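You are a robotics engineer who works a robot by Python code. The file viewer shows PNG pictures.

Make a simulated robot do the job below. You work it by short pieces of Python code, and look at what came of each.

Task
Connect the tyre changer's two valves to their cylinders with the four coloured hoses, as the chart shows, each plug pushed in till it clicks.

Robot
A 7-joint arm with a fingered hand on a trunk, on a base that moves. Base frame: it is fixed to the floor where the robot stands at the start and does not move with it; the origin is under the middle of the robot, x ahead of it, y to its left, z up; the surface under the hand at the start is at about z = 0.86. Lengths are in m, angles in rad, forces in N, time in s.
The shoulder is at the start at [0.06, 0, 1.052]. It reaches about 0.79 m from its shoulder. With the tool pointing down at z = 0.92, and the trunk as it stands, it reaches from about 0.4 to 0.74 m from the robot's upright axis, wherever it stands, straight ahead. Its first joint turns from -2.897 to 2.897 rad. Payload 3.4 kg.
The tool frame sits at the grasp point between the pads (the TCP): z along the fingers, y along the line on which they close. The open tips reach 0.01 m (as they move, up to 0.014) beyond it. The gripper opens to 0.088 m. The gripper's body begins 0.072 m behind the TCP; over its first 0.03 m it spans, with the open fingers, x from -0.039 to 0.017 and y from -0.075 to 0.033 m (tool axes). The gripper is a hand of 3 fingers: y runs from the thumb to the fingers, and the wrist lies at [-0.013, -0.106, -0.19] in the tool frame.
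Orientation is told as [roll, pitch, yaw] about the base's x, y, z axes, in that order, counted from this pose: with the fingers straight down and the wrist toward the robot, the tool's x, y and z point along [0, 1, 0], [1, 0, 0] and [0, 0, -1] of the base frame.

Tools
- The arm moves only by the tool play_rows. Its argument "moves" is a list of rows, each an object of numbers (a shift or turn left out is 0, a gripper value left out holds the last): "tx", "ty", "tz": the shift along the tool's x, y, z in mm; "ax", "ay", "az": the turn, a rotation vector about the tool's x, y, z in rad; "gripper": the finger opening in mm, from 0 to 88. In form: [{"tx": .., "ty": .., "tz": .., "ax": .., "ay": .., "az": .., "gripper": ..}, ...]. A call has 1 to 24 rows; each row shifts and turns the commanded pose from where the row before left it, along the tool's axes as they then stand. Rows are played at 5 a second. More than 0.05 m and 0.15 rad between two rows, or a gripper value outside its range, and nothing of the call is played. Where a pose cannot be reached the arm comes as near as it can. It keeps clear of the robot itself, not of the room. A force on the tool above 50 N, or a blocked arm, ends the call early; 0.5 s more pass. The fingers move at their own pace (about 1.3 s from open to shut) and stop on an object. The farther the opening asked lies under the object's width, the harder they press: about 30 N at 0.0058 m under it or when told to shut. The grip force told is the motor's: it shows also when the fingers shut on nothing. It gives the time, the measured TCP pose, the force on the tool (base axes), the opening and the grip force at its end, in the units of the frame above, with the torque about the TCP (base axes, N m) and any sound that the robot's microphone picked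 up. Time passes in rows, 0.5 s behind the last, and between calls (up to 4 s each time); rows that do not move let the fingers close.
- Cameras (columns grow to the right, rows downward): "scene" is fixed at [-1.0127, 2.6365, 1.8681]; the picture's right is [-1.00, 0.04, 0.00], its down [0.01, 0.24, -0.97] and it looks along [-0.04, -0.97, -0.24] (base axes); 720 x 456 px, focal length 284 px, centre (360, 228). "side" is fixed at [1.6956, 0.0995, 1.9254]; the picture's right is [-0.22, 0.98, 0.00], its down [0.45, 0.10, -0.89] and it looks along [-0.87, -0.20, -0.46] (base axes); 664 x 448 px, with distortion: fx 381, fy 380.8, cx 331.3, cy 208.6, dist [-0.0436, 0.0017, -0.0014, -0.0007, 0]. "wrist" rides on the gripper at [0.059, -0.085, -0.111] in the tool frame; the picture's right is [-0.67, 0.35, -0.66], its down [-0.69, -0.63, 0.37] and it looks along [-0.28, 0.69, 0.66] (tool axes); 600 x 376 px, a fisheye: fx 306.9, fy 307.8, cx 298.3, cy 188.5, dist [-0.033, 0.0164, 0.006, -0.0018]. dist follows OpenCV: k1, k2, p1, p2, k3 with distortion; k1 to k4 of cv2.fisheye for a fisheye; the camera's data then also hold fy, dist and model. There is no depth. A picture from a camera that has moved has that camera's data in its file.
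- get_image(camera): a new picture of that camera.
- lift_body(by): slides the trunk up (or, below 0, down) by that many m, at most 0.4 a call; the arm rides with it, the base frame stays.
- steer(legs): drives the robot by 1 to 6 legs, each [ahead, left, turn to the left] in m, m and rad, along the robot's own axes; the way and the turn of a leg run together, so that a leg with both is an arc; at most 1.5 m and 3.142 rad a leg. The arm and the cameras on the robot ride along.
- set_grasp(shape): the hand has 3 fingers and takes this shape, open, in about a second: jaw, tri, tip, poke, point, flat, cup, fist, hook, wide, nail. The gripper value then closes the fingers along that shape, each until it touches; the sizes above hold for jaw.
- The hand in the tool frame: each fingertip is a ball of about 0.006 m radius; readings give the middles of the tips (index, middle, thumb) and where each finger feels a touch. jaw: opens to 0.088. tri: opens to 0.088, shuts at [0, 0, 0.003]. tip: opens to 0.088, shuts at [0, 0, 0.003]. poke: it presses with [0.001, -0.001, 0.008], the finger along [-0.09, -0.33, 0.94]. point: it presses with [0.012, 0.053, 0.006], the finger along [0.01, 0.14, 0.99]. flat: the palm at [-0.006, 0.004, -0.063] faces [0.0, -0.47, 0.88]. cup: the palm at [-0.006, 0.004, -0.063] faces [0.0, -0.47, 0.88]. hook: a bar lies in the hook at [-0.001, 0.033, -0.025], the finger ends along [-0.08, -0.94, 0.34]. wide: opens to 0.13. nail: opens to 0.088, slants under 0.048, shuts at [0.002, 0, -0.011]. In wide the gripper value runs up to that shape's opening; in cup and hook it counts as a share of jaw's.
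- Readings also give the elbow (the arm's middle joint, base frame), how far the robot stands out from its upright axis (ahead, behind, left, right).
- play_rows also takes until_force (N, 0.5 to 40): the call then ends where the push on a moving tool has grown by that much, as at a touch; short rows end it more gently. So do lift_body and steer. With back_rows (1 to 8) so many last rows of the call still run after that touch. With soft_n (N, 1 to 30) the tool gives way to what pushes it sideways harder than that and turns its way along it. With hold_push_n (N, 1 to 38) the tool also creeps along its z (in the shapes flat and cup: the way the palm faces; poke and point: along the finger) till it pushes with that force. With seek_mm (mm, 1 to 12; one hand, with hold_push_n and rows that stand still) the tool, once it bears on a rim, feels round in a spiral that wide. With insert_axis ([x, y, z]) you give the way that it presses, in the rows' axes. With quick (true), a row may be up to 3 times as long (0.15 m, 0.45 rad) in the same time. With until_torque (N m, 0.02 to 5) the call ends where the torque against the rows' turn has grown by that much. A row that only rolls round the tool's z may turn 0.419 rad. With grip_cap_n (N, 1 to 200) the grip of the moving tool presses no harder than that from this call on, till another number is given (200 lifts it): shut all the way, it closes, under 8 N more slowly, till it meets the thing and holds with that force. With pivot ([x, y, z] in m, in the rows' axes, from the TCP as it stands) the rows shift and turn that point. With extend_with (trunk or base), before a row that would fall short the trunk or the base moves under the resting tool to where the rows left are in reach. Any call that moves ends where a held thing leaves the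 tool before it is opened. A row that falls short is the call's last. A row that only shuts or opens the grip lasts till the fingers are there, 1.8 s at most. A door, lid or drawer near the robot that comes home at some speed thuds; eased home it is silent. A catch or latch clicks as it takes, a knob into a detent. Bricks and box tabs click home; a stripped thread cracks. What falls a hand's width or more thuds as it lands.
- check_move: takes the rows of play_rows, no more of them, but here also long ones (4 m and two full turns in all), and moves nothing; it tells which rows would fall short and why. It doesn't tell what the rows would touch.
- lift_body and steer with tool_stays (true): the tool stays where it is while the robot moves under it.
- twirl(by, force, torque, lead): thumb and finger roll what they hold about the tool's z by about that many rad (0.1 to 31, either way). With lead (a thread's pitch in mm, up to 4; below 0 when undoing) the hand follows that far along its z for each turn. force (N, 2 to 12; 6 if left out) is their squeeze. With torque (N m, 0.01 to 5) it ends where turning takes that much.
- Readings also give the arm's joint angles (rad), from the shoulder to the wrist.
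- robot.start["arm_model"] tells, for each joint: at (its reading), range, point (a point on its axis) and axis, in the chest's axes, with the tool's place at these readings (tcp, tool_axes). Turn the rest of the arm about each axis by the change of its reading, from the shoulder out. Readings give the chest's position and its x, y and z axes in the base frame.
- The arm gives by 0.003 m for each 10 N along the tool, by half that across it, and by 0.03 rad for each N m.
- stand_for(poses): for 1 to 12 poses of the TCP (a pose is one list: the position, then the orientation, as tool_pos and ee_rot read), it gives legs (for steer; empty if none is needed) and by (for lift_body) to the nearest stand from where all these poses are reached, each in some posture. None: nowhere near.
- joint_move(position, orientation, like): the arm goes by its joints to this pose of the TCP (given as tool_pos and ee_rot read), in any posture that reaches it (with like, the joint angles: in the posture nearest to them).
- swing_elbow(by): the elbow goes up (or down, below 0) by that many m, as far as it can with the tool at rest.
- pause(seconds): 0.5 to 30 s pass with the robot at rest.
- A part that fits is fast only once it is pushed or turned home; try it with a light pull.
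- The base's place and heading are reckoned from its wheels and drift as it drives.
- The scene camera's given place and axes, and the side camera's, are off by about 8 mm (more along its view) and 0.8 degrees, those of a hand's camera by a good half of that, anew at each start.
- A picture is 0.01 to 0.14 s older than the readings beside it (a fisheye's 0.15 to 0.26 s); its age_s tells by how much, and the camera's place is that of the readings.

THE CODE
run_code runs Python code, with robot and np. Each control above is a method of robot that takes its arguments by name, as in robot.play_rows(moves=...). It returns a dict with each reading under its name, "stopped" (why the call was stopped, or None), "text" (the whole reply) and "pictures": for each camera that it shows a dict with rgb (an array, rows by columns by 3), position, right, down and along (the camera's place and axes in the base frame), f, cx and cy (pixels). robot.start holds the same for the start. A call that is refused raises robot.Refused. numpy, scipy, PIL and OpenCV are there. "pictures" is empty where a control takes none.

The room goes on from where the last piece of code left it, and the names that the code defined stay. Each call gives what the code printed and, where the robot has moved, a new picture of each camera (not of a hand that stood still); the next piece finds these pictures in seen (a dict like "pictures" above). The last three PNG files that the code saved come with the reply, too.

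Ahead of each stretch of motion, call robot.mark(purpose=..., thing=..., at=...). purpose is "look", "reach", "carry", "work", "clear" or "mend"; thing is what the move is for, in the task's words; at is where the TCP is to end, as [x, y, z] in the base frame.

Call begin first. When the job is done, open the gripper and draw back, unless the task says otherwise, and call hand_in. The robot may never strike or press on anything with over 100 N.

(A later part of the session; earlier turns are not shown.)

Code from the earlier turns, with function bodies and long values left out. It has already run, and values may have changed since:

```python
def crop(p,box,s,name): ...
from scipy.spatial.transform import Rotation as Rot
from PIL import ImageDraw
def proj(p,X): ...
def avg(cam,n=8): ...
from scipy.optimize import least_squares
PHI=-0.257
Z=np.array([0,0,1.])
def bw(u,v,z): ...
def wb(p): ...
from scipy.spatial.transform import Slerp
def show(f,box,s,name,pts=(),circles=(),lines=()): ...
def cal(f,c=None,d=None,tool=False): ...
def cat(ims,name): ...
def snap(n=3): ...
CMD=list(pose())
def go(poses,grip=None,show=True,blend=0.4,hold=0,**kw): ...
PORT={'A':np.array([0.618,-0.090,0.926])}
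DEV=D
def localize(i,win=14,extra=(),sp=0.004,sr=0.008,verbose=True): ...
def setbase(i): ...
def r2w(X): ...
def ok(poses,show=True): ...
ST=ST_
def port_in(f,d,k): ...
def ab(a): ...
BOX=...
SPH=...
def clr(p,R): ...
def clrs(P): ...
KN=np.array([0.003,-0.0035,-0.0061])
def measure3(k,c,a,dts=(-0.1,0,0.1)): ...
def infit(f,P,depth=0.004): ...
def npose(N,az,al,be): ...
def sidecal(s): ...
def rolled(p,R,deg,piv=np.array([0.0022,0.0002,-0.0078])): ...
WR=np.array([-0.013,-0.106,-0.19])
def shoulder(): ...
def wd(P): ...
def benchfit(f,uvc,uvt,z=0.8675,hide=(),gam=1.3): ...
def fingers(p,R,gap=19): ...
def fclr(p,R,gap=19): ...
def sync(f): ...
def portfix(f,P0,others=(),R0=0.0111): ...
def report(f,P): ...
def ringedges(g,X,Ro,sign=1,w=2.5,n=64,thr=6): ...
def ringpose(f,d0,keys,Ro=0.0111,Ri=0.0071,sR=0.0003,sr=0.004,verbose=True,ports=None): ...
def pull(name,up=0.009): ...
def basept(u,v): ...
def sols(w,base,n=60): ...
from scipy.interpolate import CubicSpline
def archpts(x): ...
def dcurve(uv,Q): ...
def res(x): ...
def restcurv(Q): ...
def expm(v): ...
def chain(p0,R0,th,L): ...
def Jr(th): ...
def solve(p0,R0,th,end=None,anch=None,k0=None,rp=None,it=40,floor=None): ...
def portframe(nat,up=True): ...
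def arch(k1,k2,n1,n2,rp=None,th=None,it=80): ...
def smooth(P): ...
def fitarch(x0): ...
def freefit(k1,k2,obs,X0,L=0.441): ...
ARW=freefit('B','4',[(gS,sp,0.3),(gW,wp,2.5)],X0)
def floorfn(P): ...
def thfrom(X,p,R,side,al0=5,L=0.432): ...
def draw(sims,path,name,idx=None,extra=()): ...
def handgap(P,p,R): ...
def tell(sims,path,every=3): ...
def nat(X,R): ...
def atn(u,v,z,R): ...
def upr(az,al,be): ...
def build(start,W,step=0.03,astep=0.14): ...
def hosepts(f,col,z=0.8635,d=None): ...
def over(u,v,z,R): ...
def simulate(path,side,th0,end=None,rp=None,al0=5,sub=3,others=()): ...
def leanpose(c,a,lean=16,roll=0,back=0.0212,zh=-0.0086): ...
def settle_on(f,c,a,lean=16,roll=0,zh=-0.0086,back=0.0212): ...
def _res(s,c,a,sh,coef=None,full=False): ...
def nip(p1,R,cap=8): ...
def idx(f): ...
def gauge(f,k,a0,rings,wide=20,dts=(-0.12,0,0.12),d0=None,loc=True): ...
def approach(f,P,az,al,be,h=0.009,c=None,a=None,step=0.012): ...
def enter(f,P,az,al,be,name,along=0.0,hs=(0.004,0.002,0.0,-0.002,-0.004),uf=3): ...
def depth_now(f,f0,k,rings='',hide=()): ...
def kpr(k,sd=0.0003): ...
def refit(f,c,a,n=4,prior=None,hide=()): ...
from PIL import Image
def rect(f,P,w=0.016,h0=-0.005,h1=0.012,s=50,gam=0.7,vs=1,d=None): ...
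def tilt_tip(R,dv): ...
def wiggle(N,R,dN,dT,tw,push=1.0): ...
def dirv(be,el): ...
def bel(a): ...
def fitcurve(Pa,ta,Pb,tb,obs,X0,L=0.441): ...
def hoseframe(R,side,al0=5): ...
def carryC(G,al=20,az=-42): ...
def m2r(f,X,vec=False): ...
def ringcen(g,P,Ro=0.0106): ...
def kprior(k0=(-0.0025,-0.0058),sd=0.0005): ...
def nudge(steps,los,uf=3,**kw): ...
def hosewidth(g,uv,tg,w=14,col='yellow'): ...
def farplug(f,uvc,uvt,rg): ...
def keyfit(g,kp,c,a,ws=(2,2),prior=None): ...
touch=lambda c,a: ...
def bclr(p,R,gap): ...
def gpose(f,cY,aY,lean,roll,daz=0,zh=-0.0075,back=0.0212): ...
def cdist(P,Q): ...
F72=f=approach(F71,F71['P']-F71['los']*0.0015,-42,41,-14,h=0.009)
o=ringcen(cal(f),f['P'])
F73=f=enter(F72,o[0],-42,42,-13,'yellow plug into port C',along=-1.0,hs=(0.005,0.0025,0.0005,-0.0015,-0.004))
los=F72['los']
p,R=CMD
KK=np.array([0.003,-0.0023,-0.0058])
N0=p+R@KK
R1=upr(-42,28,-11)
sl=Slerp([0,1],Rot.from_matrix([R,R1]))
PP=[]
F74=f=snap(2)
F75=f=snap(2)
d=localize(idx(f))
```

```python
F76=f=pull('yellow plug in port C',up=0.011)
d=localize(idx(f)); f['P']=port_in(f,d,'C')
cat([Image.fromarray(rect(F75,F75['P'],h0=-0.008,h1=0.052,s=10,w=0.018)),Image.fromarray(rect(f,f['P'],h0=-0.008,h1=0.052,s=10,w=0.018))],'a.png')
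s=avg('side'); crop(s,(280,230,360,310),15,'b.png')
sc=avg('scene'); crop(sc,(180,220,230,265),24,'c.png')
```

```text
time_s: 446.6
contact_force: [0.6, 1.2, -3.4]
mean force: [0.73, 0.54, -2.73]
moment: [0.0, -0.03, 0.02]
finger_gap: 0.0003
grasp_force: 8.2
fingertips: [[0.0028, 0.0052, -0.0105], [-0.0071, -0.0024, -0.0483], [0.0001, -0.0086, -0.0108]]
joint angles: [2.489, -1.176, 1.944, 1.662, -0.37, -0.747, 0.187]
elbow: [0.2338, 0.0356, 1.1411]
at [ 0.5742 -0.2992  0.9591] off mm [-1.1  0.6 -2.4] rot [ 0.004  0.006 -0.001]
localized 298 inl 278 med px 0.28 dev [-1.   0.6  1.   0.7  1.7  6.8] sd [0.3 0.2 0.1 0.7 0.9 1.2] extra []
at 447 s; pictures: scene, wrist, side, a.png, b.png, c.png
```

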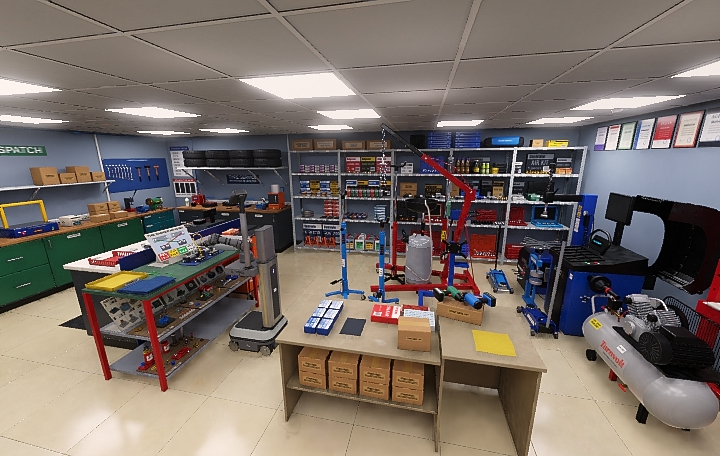

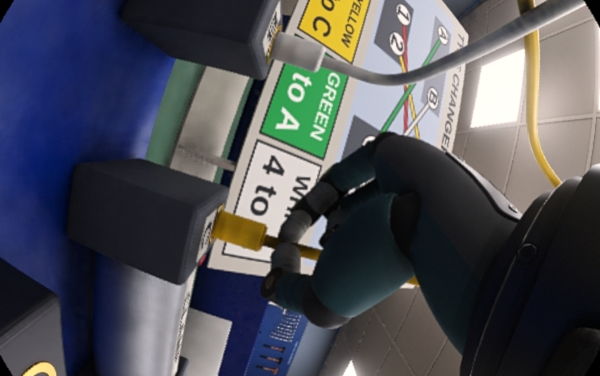

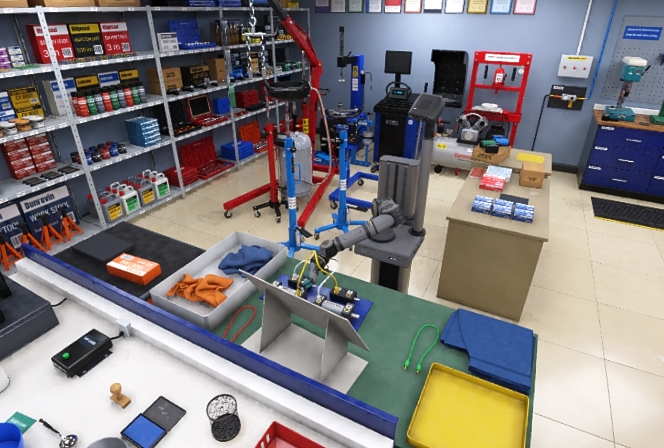

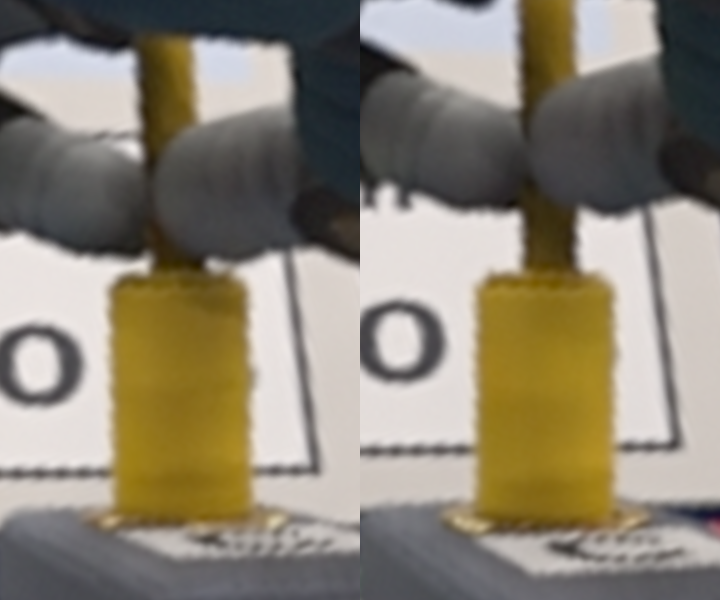

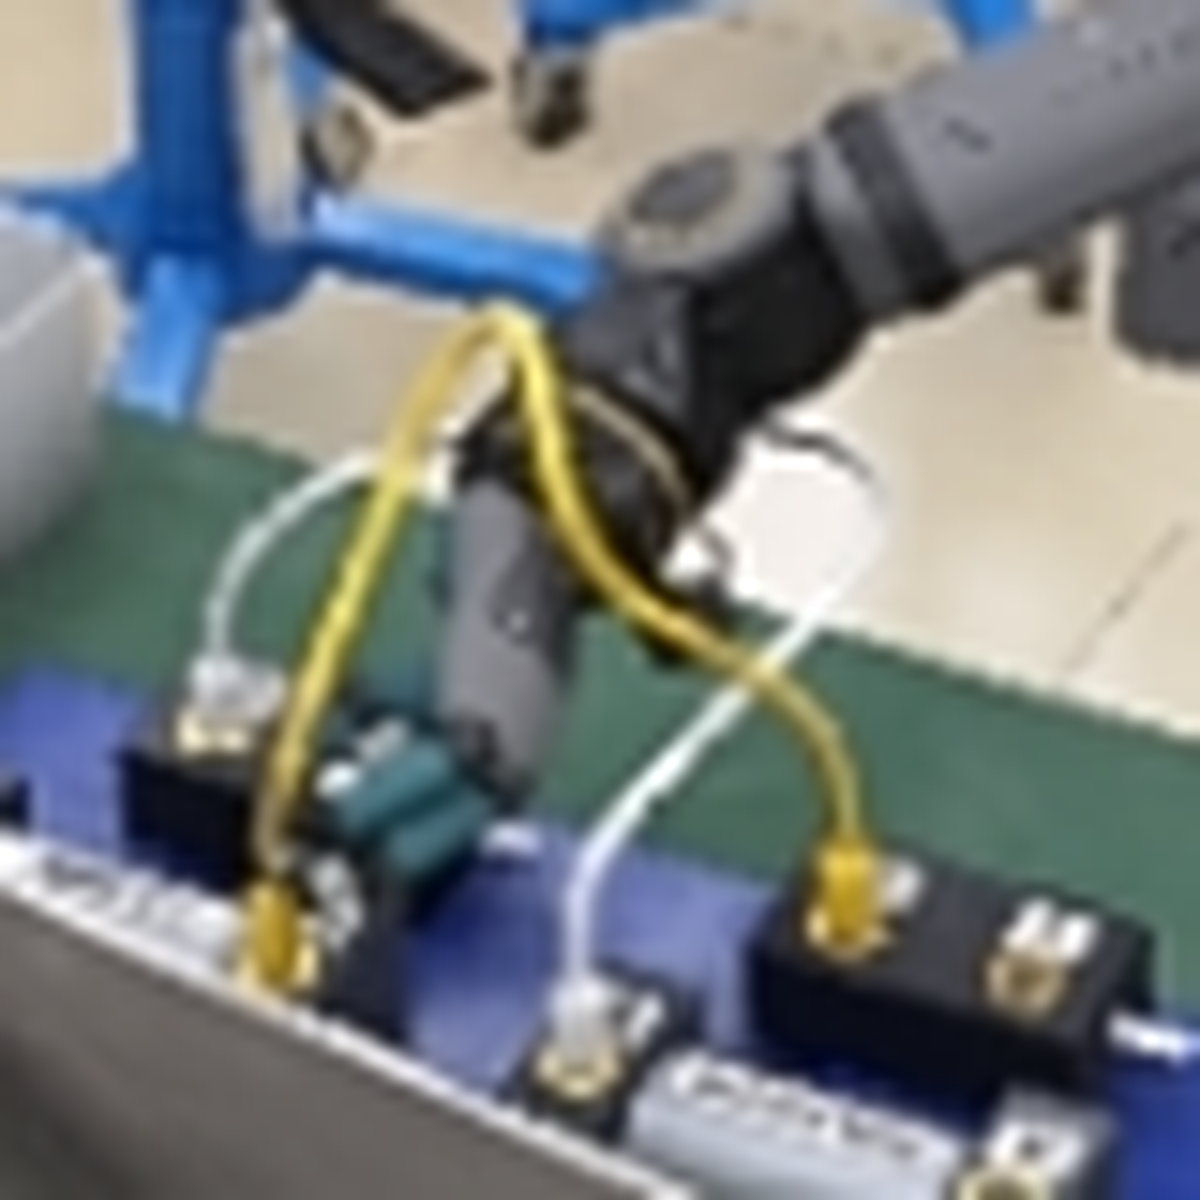

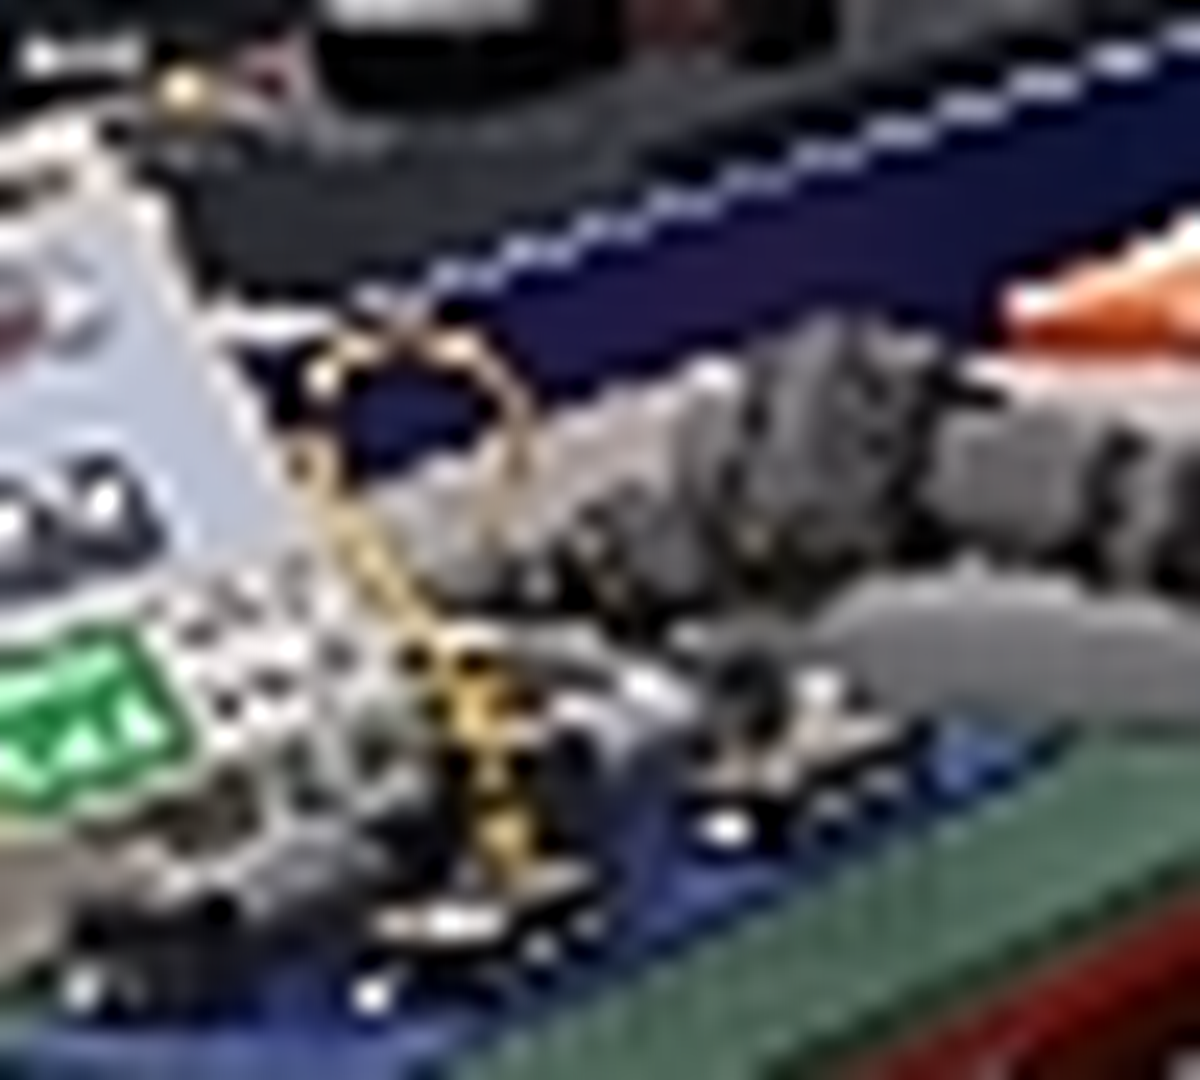

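```python
print(ST['time_s'],ST['finger_gap'],np.round(CMD[0],4))
f=F76; g=cal(f,d=DEV[idx(f)]); S=sidecal(s)
SC=dict(sc); 
# scene camera offset from the two seated yellow plugs
print('scene proj plug2',proj(SC,PORT['2']+Z*0.013),'seen',(180+510/24-.5,220+835/24-.5))
off=np.array([180+510/24-.5,220+835/24-.5])-proj(SC,PORT['2']+Z*0.013); SC['cx']+=off[0]; SC['cy']+=off[1]
oy_s=np.array([(848,810),(820,730),(760,675),(660,620),(590,560),(550,470),(530,370),(500,318),(440,380),(395,480),(340,610),(295,740),(272,830)])/15+[279.5,229.5]
oy_c=np.array([(475,710),(430,635),(370,560),(315,465),(322,375),(380,340),(450,348),(505,400),(515,460),(490,525)])/24+[179.5,219.5]
oy_w=np.array([(531,60),(532,110),(538,150),(555,182),(408,284),(310,252)],float)
X0=np.array([PORT['2']+Z*0.025,bw(0.57,-0.04,1.02),bw(0.63,-0.04,1.11),bw(0.58,-0.09,1.12),bw(0.61,-0.135,1.04),PORT['C']+Z*0.025])
ARY=fitcurve(PORT['2']+Z*0.025,Z,PORT['C']+Z*0.025,-Z,[(S,oy_s,0.6),(SC,oy_c,1.0),(g,oy_w,2.0)],X0)
ow_s=np.array([(580,930),(610,840),(690,740),(770,660),(850,590),(885,510),(830,440),(215,620),(250,530),(320,475),(400,460)])/15+[279.5,229.5]
ow_w=np.array([(345,68),(400,80),(460,65),(520,38),(580,10)],float)
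X0=np.array([PORT['B']+Z*0.025,bw(0.55,-0.035,1.0),bw(0.44,-0.06,1.01),bw(0.46,-0.16,1.0),PORT['4']+Z*0.025])
ARW2=fitcurve(PORT['B']+Z*0.025,Z,PORT['4']+Z*0.025,-Z,[(S,ow_s,0.6),(g,ow_w,2.0)],X0)
print('now',handgap(ARY[::10],f['tp'],f['tR']),handgap(ARW2[::10],f['tp'],f['tR']))
```

```text
446.6 0.0003 [ 0.5752 -0.2998  0.9615]
scene proj plug2 [198.89998611 255.9003872 ] seen (200.75, 254.29166666666666)
cost 34.6 len 0.442
[[ 0.518 -0.023  0.931]
 [ 0.527 -0.025  0.966]
 [ 0.546 -0.028  0.998]
 [ 0.569 -0.032  1.027]
 [ 0.595 -0.039  1.052]
 [ 0.608 -0.052  1.083]
 [ 0.6   -0.074  1.109]
 [ 0.576 -0.101  1.107]
 [ 0.566 -0.122  1.082]
 [ 0.578 -0.133  1.048]
 [ 0.6   -0.136  1.018]
 [ 0.62  -0.139  0.987]
 [ 0.628 -0.14   0.952]]
cost 14.5 len 0.441
[[ 0.624 -0.051  0.952]
 [ 0.613 -0.048  0.986]
 [ 0.589 -0.037  1.011]
 [ 0.558 -0.023  1.023]
 [ 0.522 -0.02   1.029]
 [ 0.488 -0.034  1.027]
 [ 0.465 -0.062  1.022]
 [ 0.458 -0.097  1.015]
 [ 0.464 -0.132  1.008]
 [ 0.479 -0.165  1.   ]
 [ 0.497 -0.195  0.988]
 [ 0.514 -0.216  0.965]
 [ 0.523 -0.224  0.93 ]]
now (17, 'body') (-27, 'wrist')
at 447 s; pictures: none, as the robot has not moved
```

```python
f=snap(2); sd_=avg('side',4); 
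Image.fromarray(f['rgb']).resize((1200,752),Image.LANCZOS).save('a.png')
g=sidecal(sd_); 
q=proj(g,np.array([bw(0.55,-0.1,0.95)]))[0]; print(q)
bx=(int(q[0]-120),int(q[1]-100),int(q[0]+160),int(q[1]+90))
cat([show(g,bx,4,None)],'b.png')
sc=avg('scene',4); q=proj(sc,np.array([bw(0.55,-0.1,0.95)]))[0]; print(q)
crop(sc,(int(q[0]-60),int(q[1]-50),int(q[0]+80),int(q[1]+40)),7,'c.png')
print(ST['text'] if 'text' in ST else '')
```

```text
[316.36058793 281.26350587]
[201.3519958  250.44746686]
time_s: 446.6
tool_pos: [0.5734, -0.2989, 0.959]
ee_rot: [-1.074, -0.191, 0.475]
contact_force: [0.6, 1.2, -3.4]
mean force: [0.73, 0.54, -2.73]
moment: [0.0, -0.03, 0.02]
finger_gap: 0.0003
grasp_force: 8.2
shape: nail
fingertips: [[0.0028, 0.0052, -0.0105], [-0.0071, -0.0024, -0.0483], [0.0001, -0.0086, -0.0108]]
joint angles: [2.489, -1.176, 1.944, 1.662, -0.37, -0.747, 0.187]
elbow: [0.2338, 0.0356, 1.1411]
joints allow a turn about the tool's z of: [2.793, -1.92]
trunk travel left (down, up): [-0.526, 0.064]
robot x, y, heading: [-0.0649, -0.0106, -0.259]
stands out: [0.704, 0.276, 0.269, 0.28]
chest position: [-0.0634, -0.012, 1.0522]
chest axes: [[0.9662, -0.2579, -0.0005], [0.2579, 0.9662, -0.0007], [0.0006, 0.0005, 1.0]]
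at 447 s; pictures: a.png, b.png, c.png
```

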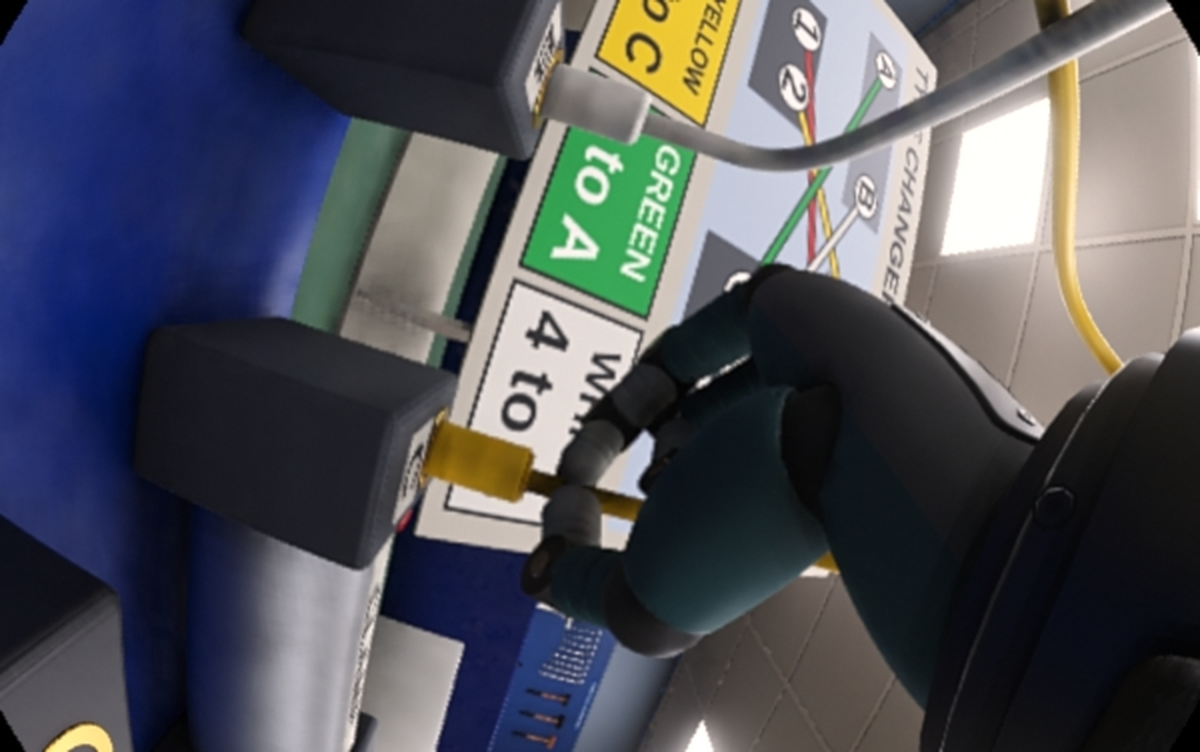

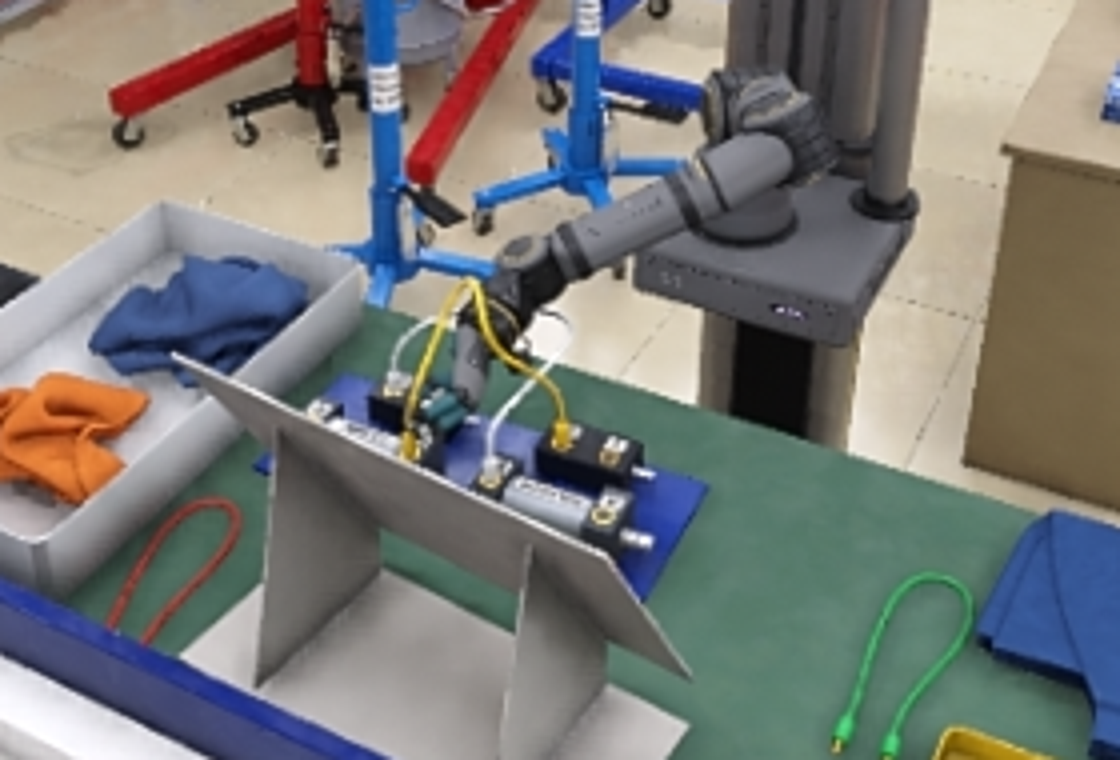

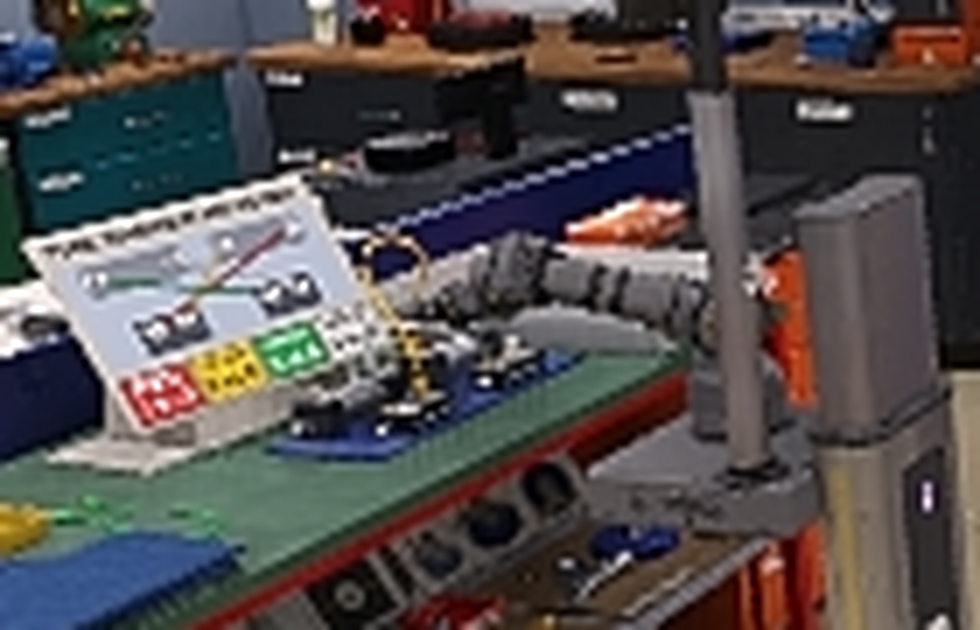

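```python
sync(F76); setbase(idx(F76))
HANDP={'nail':KN,'idx1':(0.003,0.02,-0.022),'idx2':(0.004,0.03,-0.045),'knuck':(-0.003,0.022,-0.075),'body':(-0.011,-0.01,-0.087),'thumb':(0.002,-0.03,-0.03),'wr0':(-0.013,-0.08,-0.145),'wrist':tuple(WR),'cam':(0.06,-0.092,-0.12),'camb':(0.06,-0.108,-0.142)}
def where(p,R): 
    for k,x in HANDP.items(): print(k,np.round(wb(r2w(p+R@np.array(x))),3),end='; ')
    print()
where(*CMD)
def plan(poses,arcs,name,S=2000,u1=0.80,v1=0.2,W=1150,H=900):
    im=Image.new('RGB',(W+750,H),'white'); d=ImageDraw.Draw(im)
    top=lambda q:((v1-q[1])*S,(u1-q[0])*S); fro=lambda q:(W+(q[0]-0.33)*S*.9,H-20-(q[2]-0.86)*S*.9)
    for b,(bu,bv,bz) in BOX.items():
        for F_,(x,y) in ((top,((bu[0],bv[0],0),(bu[1],bv[1],0))),(fro,((bu[0],0,0.86),(bu[1],0,bz[1])))):
            if F_ is fro and b in('bin',): continue
            a_,b_=F_(x),F_(y); d.rectangle([min(a_[0],b_[0]),min(a_[1],b_[1]),max(a_[0],b_[0]),max(a_[1],b_[1])],outline='grey')
    for k,P in PORT.items():
        x,y=top(wb(P)); d.ellipse([x-8,y-8,x+8,y+8],outline='black'); d.text((x+10,y),str(k),fill='black')
    for X,col in arcs:
        Q=np.array([wb(q) for q in X])
        for F_ in (top,fro): d.line([F_(q) for q in Q],fill=col,width=5)
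        for q in Q[::max(1,len(Q)//10)]: d.text((top(q)[0]+4,top(q)[1]),'%d'%((q[2]-0.86)*1000),fill=(0,0,0))
    cols=[(0,0,255),(0,170,120),(255,100,0),(200,0,200),(200,0,0)]
    for (p,R),col in zip(poses,cols):
        for n,L in list(SPH.items())+[('n',[(KN,0.008)])]:
            for x,r in L:
                q=wb(r2w(p+R@np.array(x)))
                for F_,s in ((top,S),(fro,S*.9)):
                    a,b=F_(q); d.ellipse([a-r*s,b-r*s,a+r*s,b+r*s],outline=col,width=2 if n=='cam' else 1)
    im.save(name)
plan([tuple(CMD)],[(ARY,(220,170,0)),(ARW2,(130,130,130)),(ARW,(200,200,200))],'a.png')
```

```text
nail [ 0.623 -0.14   0.959]; idx1 [ 0.63  -0.116  0.971]; idx2 [ 0.622 -0.095  0.982]; knuck [ 0.597 -0.086  1.001]; body [ 0.568 -0.104  1.007]; thumb [ 0.588 -0.144  0.966]; wr0 [ 0.479 -0.117  1.023]; wrist [ 0.431 -0.108  1.039]; cam [ 0.472 -0.106  0.946]; camb [ 0.446 -0.103  0.953];
at 447 s; pictures: a.png
```

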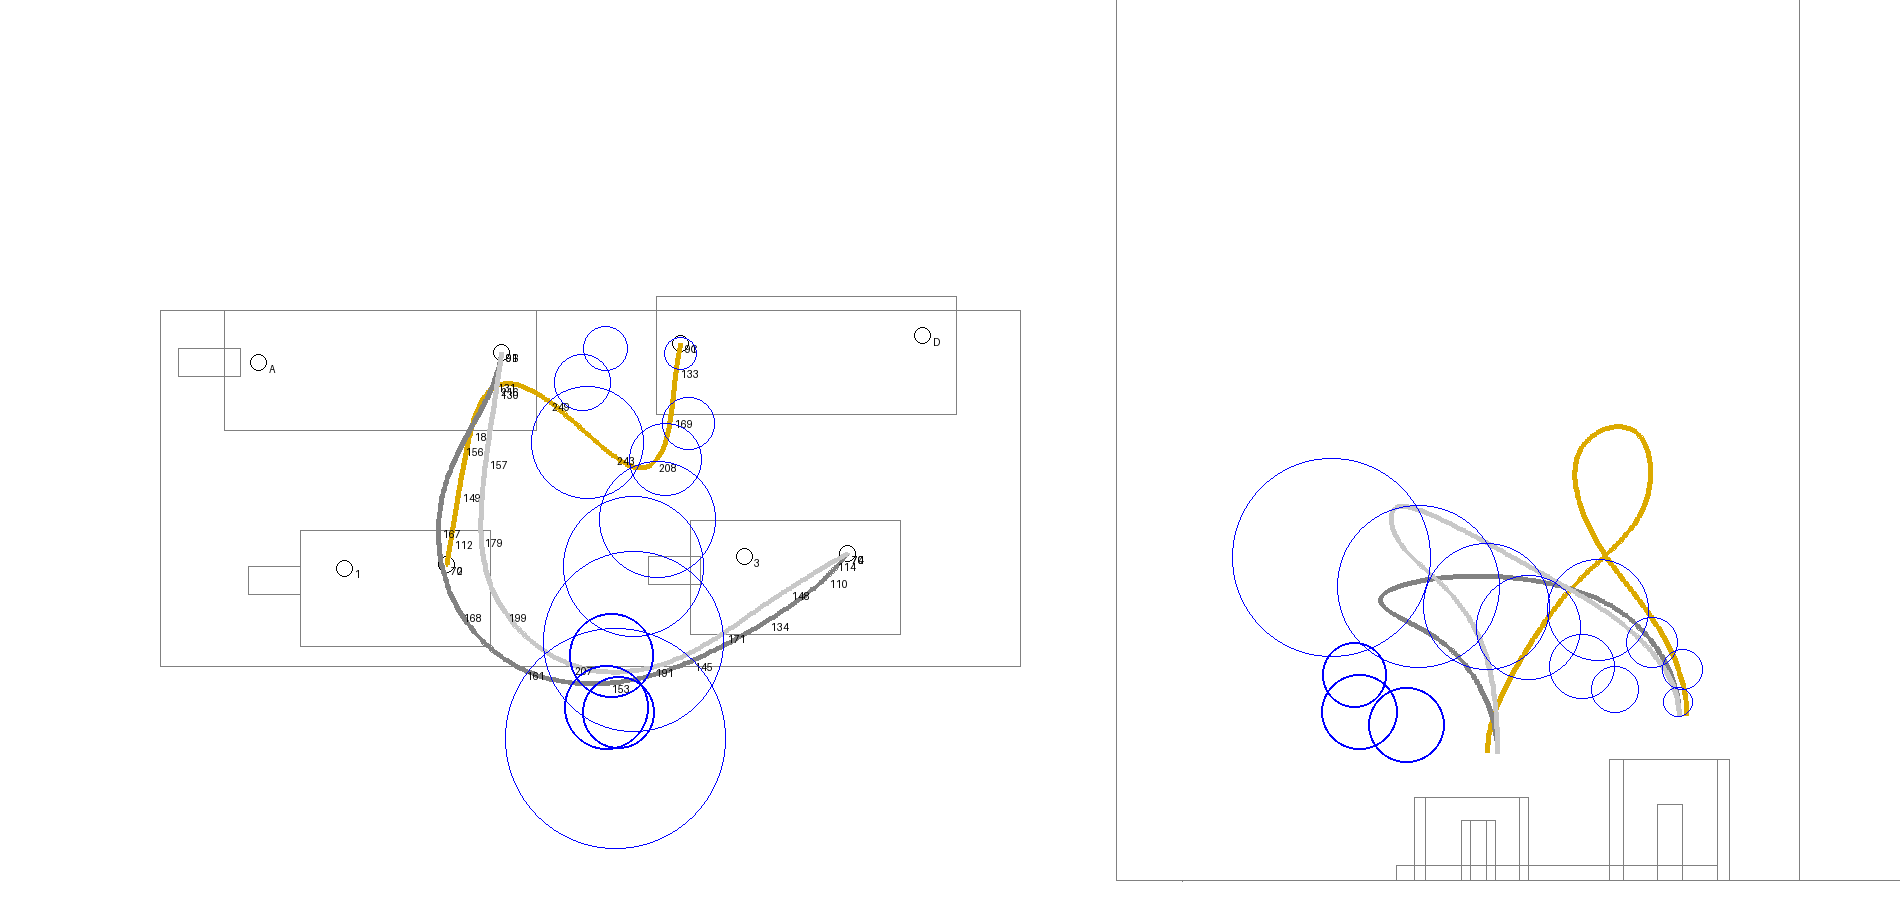

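```python
HB=[((0.002,0.0065,-0.011),0.006),((0.003,0.016,-0.02),0.007),((0.004,0.026,-0.036),0.009),((0.004,0.028,-0.052),0.010),((0.002,-0.0065,-0.012),0.006),((0.002,-0.02,-0.018),0.008),
    ((-0.009,0.028,-0.048),0.011),((-0.008,0.014,-0.04),0.009),((-0.004,0.022,-0.068),0.018)]+SPH['body']+SPH['thumb']
HW=SPH['wrist']; HC=SPH['cam']
def sph(L,p,R): return np.array([r2w(p+R@np.array(x)) for x,r in L]),np.array([r for x,r in L])
def gaps(L,p,R,X):
    C,r=sph(L,p,R); return np.linalg.norm(C[:,None]-X[None],axis=2).min(1)-r-0.003
def boxgaps(L,p,R):
    C,r=sph(L,p,R); Q=np.array([wb(c) for c in C]); lo=np.array([[b[i][0] for i in range(3)] for b in BOX.values()]); hi=np.array([[b[i][1] for i in range(3)] for b in BOX.values()])
    return np.linalg.norm(np.maximum(np.maximum(lo[None]-Q[:,None],Q[:,None]-hi[None]),0),axis=2).min(1)-r
def P6(x): return atn(x[0],x[1],x[2],upr(*x[3:]))
def X6(p,R):
    n=wb(r2w(p+R@KN)); a=R.T@(-Z); al,be=ab(a); h=R[:,2]; return np.r_[n,np.degrees(np.arctan2(h[1],h[0])-PHI),al,be]
x0=X6(*CMD); print(x0, np.round(wb(r2w(P6(x0)[0]))-wb(r2w(CMD[0])),4))
Ys=np.r_[[PORT['C']+Z*t for t in (0.004,0.012,0.02)],ARY]; Ws=ARW; print(len(ARY),len(ARW))
def hand_route(xa,xb,mids,cost,N=21,sm=1.0):
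    sc=np.array([.03,.03,.03,10,10,10]); K=len(mids); tk=np.linspace(0,1,K+2); tt=np.linspace(0,1,N)
    def path(m): return CubicSpline(tk,np.r_[[xa],m.reshape(-1,6)*sc,[xb]],bc_type='natural')(tt)
    def res(m):
        Xs=path(m); return np.r_[np.concatenate([cost(t,x,*P6(x)) for t,x in zip(tt[1:],Xs[1:])]),sm*(np.diff(Xs,axis=0)/sc).ravel(),sm*3*(np.diff(Xs,2,axis=0)/sc).ravel()]
    s=least_squares(res,(np.array(mids)/sc).ravel(),max_nfev=40); return path(s.x)
hinge=lambda g,m,s: np.maximum(m-g,0)/s
xa=X6(CMD[0]-Z*0.004-CMD[1][:,2]*[1,1,0]*0.028,CMD[1]); print(np.round(xa,3))
def cost(t,x,p,R):
    camb=wb(r2w(p+R@np.array([0.06,-0.108,-0.142])))
    return np.r_[hinge(gaps(HB+HW+HC,p,R,Ys),0.018,0.004),hinge(gaps(HB+HC,p,R,Ws),0.012,0.006),hinge(boxgaps(HB+HC,p,R),0.014,0.002),hinge(camb[0],0.43,0.005),
                 hinge(0.54,np.linalg.norm(p+R@WR-shoulder()),-0.01)*0]
xb=np.array([0.62,-0.25,1.10,-75,55,-5])
mids=[(0.575,-0.17,0.96,-62,30,-11),(0.59,-0.225,0.97,-75,35,-10),(0.625,-0.25,1.0,-78,45,-8),(0.625,-0.25,1.05,-78,50,-6)]
XS=hand_route(xa,xb,mids,cost)
for x in XS:
    p,R=P6(x); print(np.round(x[:3],3),np.round(x[3:]),'Y',int(gaps(HB+HW+HC,p,R,Ys).min()*1e3),'Wcam',int(gaps(HC,p,R,Ws).min()*1e3),'Wbody',int(gaps(HB,p,R,Ws).min()*1e3),'box',int(boxgaps(HB+HC,p,R).min()*1e3),'camb',np.round(wb(r2w(p+R@np.array([0.06,-0.108,-0.142]))),3),wd([(p,R)]))
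plan([P6(XS[i]) for i in (0,5,10,15,20)],[(ARY,(220,170,0)),(ARW,(160,160,160))],'a.png')
```

```text
[  0.62311483  -0.14045804   0.95873954 -42.13408304  28.4
 -10.8       ] [ 0.  0. -0.]
241 241
[  0.605  -0.124   0.955 -42.134  28.4   -10.8  ]
[ 0.605 -0.124  0.955] [-42.  28. -11.] Y 16 Wcam 76 Wbody 6 box 24 camb [ 0.428 -0.087  0.949] [418]
[ 0.596 -0.142  0.949] [-46.  29. -16.] Y 18 Wcam 91 Wbody 21 box 18 camb [ 0.426 -0.084  0.936] [411]
[ 0.589 -0.159  0.944] [-50.  30. -21.] Y 16 Wcam 103 Wbody 23 box 15 camb [ 0.428 -0.081  0.923] [408]
[ 0.585 -0.176  0.941] [-54.  31. -25.] Y 16 Wcam 110 Wbody 26 box 15 camb [ 0.435 -0.079  0.914] [410]
[ 0.583 -0.192  0.939] [-58.  32. -29.] Y 19 Wcam 113 Wbody 27 box 14 camb [ 0.446 -0.078  0.909] [416]
[ 0.586 -0.206  0.94 ] [-62.  34. -32.] Y 19 Wcam 111 Wbody 24 box 13 camb [ 0.462 -0.078  0.91 ] [428]
[ 0.591 -0.218  0.944] [-65.  37. -35.] Y 18 Wcam 105 Wbody 18 box 13 camb [ 0.48  -0.079  0.914] [442]
[ 0.599 -0.228  0.948] [-68.  39. -36.] Y 16 Wcam 96 Wbody 13 box 13 camb [ 0.498 -0.081  0.921] [457]
[ 0.606 -0.236  0.954] [-70.  41. -36.] Y 17 Wcam 83 Wbody 11 box 15 camb [ 0.514 -0.083  0.929] [471]
[ 0.613 -0.242  0.959] [-71.  43. -36.] Y 20 Wcam 75 Wbody 10 box 17 camb [ 0.524 -0.086  0.938] [480]
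[ 0.619 -0.245  0.964] [-71.  44. -35.] Y 23 Wcam 69 Wbody 9 box 23 camb [ 0.528 -0.09   0.948] [486]
[ 0.623 -0.248  0.971] [-71.  45. -33.] Y 18 Wcam 63 Wbody 9 box 31 camb [ 0.529 -0.094  0.96 ] [488]
[ 0.624 -0.251  0.981] [-70.  46. -31.] Y 17 Wcam 51 Wbody 10 box 42 camb [ 0.525 -0.1    0.976] [489]
[ 0.624 -0.254  0.993] [-70.  47. -28.] Y 16 Wcam 31 Wbody 16 box 56 camb [ 0.519 -0.108  0.998] [489]
[ 0.622 -0.258  1.008] [-69.  49. -25.] Y 23 Wcam 12 Wbody 30 box 73 camb [ 0.511 -0.116  1.023] [492]
[ 0.62  -0.261  1.024] [-69.  50. -21.] Y 29 Wcam 11 Wbody 48 box 91 camb [ 0.504 -0.125  1.05 ] [496]
[ 0.618 -0.262  1.04 ] [-70.  52. -17.] Y 30 Wcam 16 Wbody 69 box 109 camb [ 0.497 -0.133  1.077] [504]
[ 0.618 -0.261  1.056] [-70.  53. -14.] Y 35 Wcam 33 Wbody 88 box 126 camb [ 0.494 -0.138  1.102] [514]
[ 0.618 -0.258  1.071] [-72.  54. -11.] Y 43 Wcam 53 Wbody 105 box 142 camb [ 0.492 -0.141  1.125] [525]
[ 0.619 -0.255  1.085] [-73.  54.  -8.] Y 53 Wcam 71 Wbody 118 box 157 camb [ 0.492 -0.142  1.148] [538]
[ 0.62 -0.25  1.1 ] [-75.  55.  -5.] Y 64 Wcam 88 Wbody 130 box 172 camb [ 0.492 -0.143  1.169] [551]
at 447 s; pictures: a.png
```

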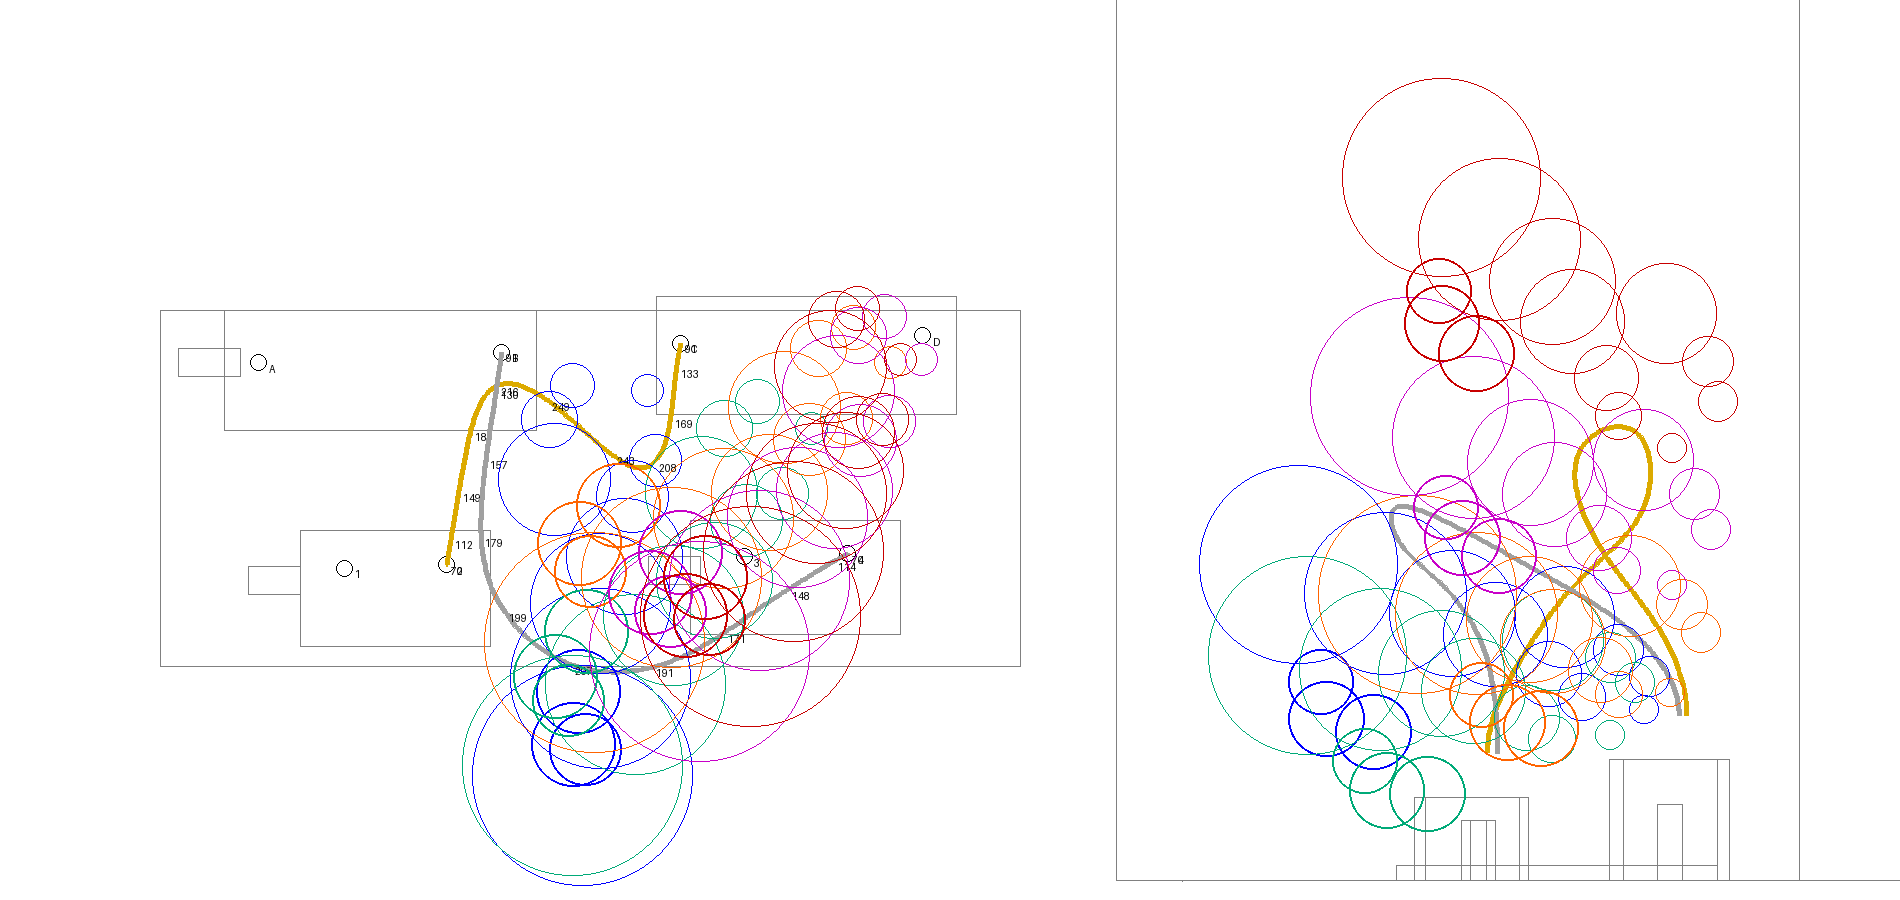

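```python
def cost(t,x,p,R):
    camb=wb(r2w(p+R@np.array([0.06,-0.108,-0.142])))
    return np.r_[hinge(gaps(HB+HW+HC,p,R,Ys),0.017,0.004),hinge(gaps(HC,p,R,Ws),0.012,0.004),hinge(gaps(HB,p,R,Ws),0.0,0.012),hinge(boxgaps(HB+HC,p,R),0.018,0.002),hinge(camb[0],0.425,0.005),(x[5]+11)/2.5,hinge(x[2],0.952,0.002)]
XS=hand_route(xa,xb*[1,1,1,1,1,0]+[0,0,-0.01,0,0,-10],mids,cost)
def route_report(XS,arcs):
    for x in XS:
        p,R=P6(x); print(np.round(x[:3],3),np.round(x[3:]),' '.join('%s b%d c%d w%d'%(n,gaps(HB,p,R,X).min()*1e3,gaps(HC,p,R,X).min()*1e3,gaps(HW,p,R,X).min()*1e3) for n,X in arcs),'box',int(boxgaps(HB+HC,p,R).min()*1e3),'camb',np.round(wb(r2w(p+R@np.array([0.06,-0.108,-0.142]))),3),wd([(p,R)]))
route_report(XS,[('Y',Ys),('W',Ws)])
print(ok([P6(x) for x in XS]))
```

```text
[ 0.605 -0.124  0.955] [-42.  28. -11.] Y b16 c67 w63 W b6 c76 w-7 box 24 camb [ 0.428 -0.087  0.949] [418]
[ 0.597 -0.138  0.954] [-48.  26. -11.] Y b19 c70 w64 W b16 c85 w0 box 24 camb [ 0.425 -0.084  0.942] [412]
[ 0.589 -0.152  0.954] [-54.  23. -11.] Y b20 c71 w65 W b21 c93 w6 box 25 camb [ 0.424 -0.083  0.935] [409]
[ 0.582 -0.167  0.954] [-59.  21. -11.] Y b16 c73 w64 W b21 c98 w11 box 25 camb [ 0.424 -0.082  0.929] [409]
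[ 0.577 -0.181  0.953] [-64.  20. -11.] Y b15 c74 w63 W b21 c101 w14 box 25 camb [ 0.427 -0.083  0.925] [412]
[ 0.573 -0.194  0.952] [-69.  19. -11.] Y b20 c75 w62 W b20 c101 w14 box 26 camb [ 0.432 -0.085  0.923] [418]
[ 0.57  -0.208  0.952] [-73.  19. -11.] Y b19 c75 w62 W b17 c98 w11 box 26 camb [ 0.439 -0.087  0.923] [426]
[ 0.57  -0.22   0.952] [-77.  20. -11.] Y b17 c73 w59 W b9 c92 w5 box 21 camb [ 0.447 -0.091  0.926] [435]
[ 0.573 -0.231  0.953] [-80.  22. -11.] Y b15 c69 w55 W b3 c82 w-2 box 17 camb [ 0.456 -0.094  0.932] [446]
[ 0.577 -0.241  0.957] [-83.  25. -11.] Y b16 c66 w52 W b-3 c69 w-18 box 20 camb [ 0.467 -0.098  0.943] [458]
[ 0.584 -0.249  0.962] [-84.  29. -11.] Y b20 c65 w37 W b-5 c54 w-36 box 28 camb [ 0.478 -0.102  0.957] [470]
[ 0.591 -0.255  0.969] [-85.  33. -11.] Y b25 c66 w25 W b-1 c38 w-47 box 39 camb [ 0.489 -0.106  0.974] [481]
[ 0.597 -0.26   0.978] [-86.  37. -11.] Y b22 c65 w16 W b8 c22 w-31 box 48 camb [ 0.497 -0.111  0.993] [491]
[ 0.602 -0.264  0.99 ] [-86.  41. -11.] Y b25 c49 w15 W b23 c11 w-9 box 60 camb [ 0.503 -0.115  1.014] [500]
[ 0.606 -0.266  1.004] [-85.  44. -11.] Y b31 c36 w20 W b38 c11 w12 box 74 camb [ 0.506 -0.119  1.036] [507]
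[ 0.609 -0.267  1.019] [-84.  47. -11.] Y b39 c26 w29 W b54 c17 w33 box 89 camb [ 0.507 -0.123  1.057] [512]
[ 0.611 -0.266  1.034] [-82.  49. -11.] Y b48 c22 w39 W b70 c24 w53 box 105 camb [ 0.507 -0.125  1.078] [518]
[ 0.614 -0.263  1.048] [-81.  51. -11.] Y b56 c22 w51 W b84 c34 w71 box 119 camb [ 0.506 -0.127  1.097] [522]
[ 0.616 -0.26   1.062] [-79.  53. -11.] Y b64 c26 w62 W b97 c46 w88 box 134 camb [ 0.505 -0.128  1.115] [527]
[ 0.618 -0.255  1.076] [-77.  54. -10.] Y b73 c33 w73 W b110 c59 w104 box 148 camb [ 0.502 -0.128  1.132] [532]
[ 0.62 -0.25  1.09] [-75.  55. -10.] Y b82 c43 w84 W b119 c73 w119 box 161 camb [ 0.5   -0.128  1.149] [537]
True
at 447 s; pictures: scene, wrist, side
```

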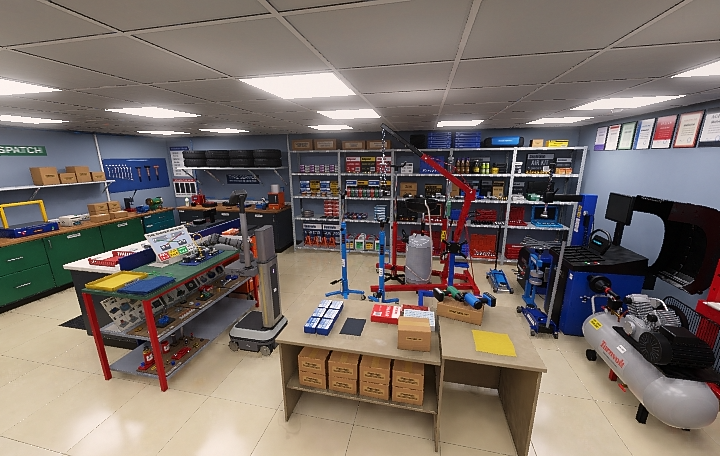

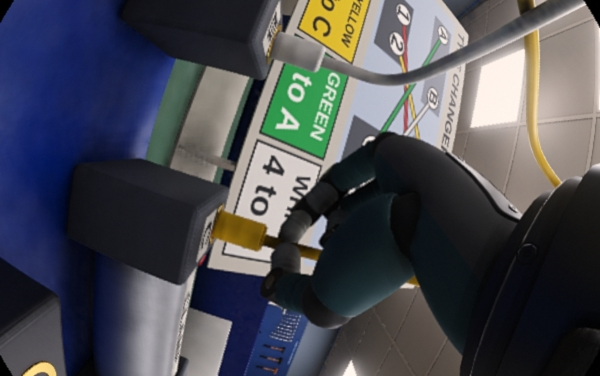

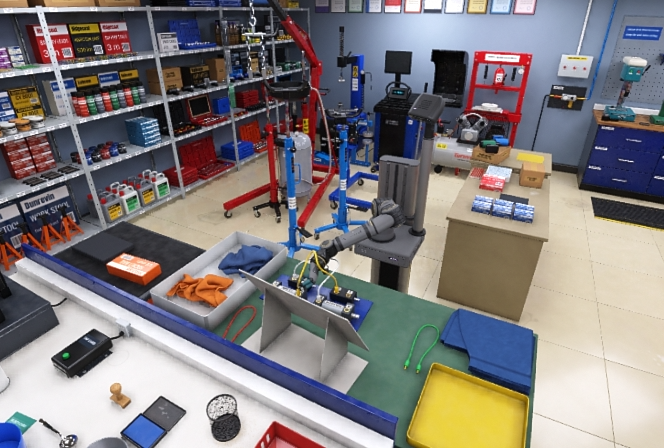

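```python
p,R=CMD; Ta=P6(XS[0])
robot.mark(purpose='clear',thing='yellow hose at port C',at=[float(x) for x in Ta[0]])
p1=p-Z*0.004
r=go([(p1,R),(p1,R),(p1+(Ta[0]-p1)*0.35,R),(p1+(Ta[0]-p1)*0.75,R),Ta],grip=[0,22,22,22,22],until_force=4)
F77=snap(2); localize(idx(F77)); g=cal(F77,d=DEV[idx(F77)])
cat([show(g,(0,0,600,376),2,None,lines=[ARY])],'a.png')
sd_=avg('side',4); g=sidecal(sd_); cat([show(g,(240,210,400,330),6,None),show(g,(240,210,400,330),6,None,lines=[ARY,ARW])],'b.png')
```

```text
time_s: 449.1
contact_force: [0.3, 0.5, 0.0]
moment: [-0.03, 0.0, 0.01]
finger_gap: 0.0219
grasp_force: 0.1
fingertips: [[0.0016, 0.0172, -0.0108], [-0.008, -0.0033, -0.0398], [0.0013, -0.0179, -0.0113]]
joint angles: [2.398, -1.166, 1.929, 1.768, -0.321, -0.766, 0.15]
elbow: [0.2269, 0.0589, 1.1449]
at [ 0.5603 -0.2794  0.9546] off mm [-0.3 -0.9 -0.6] rot [-0.002 -0.001 -0.001]
localized 337 inl 309 med px 0.31 dev [-0.2  0.3  1.3  1.9  1.5  8.6] sd [0.3 0.2 0.1 0.7 0.9 1.3] extra []
at 449 s; pictures: scene, wrist, side, a.png, b.png
```

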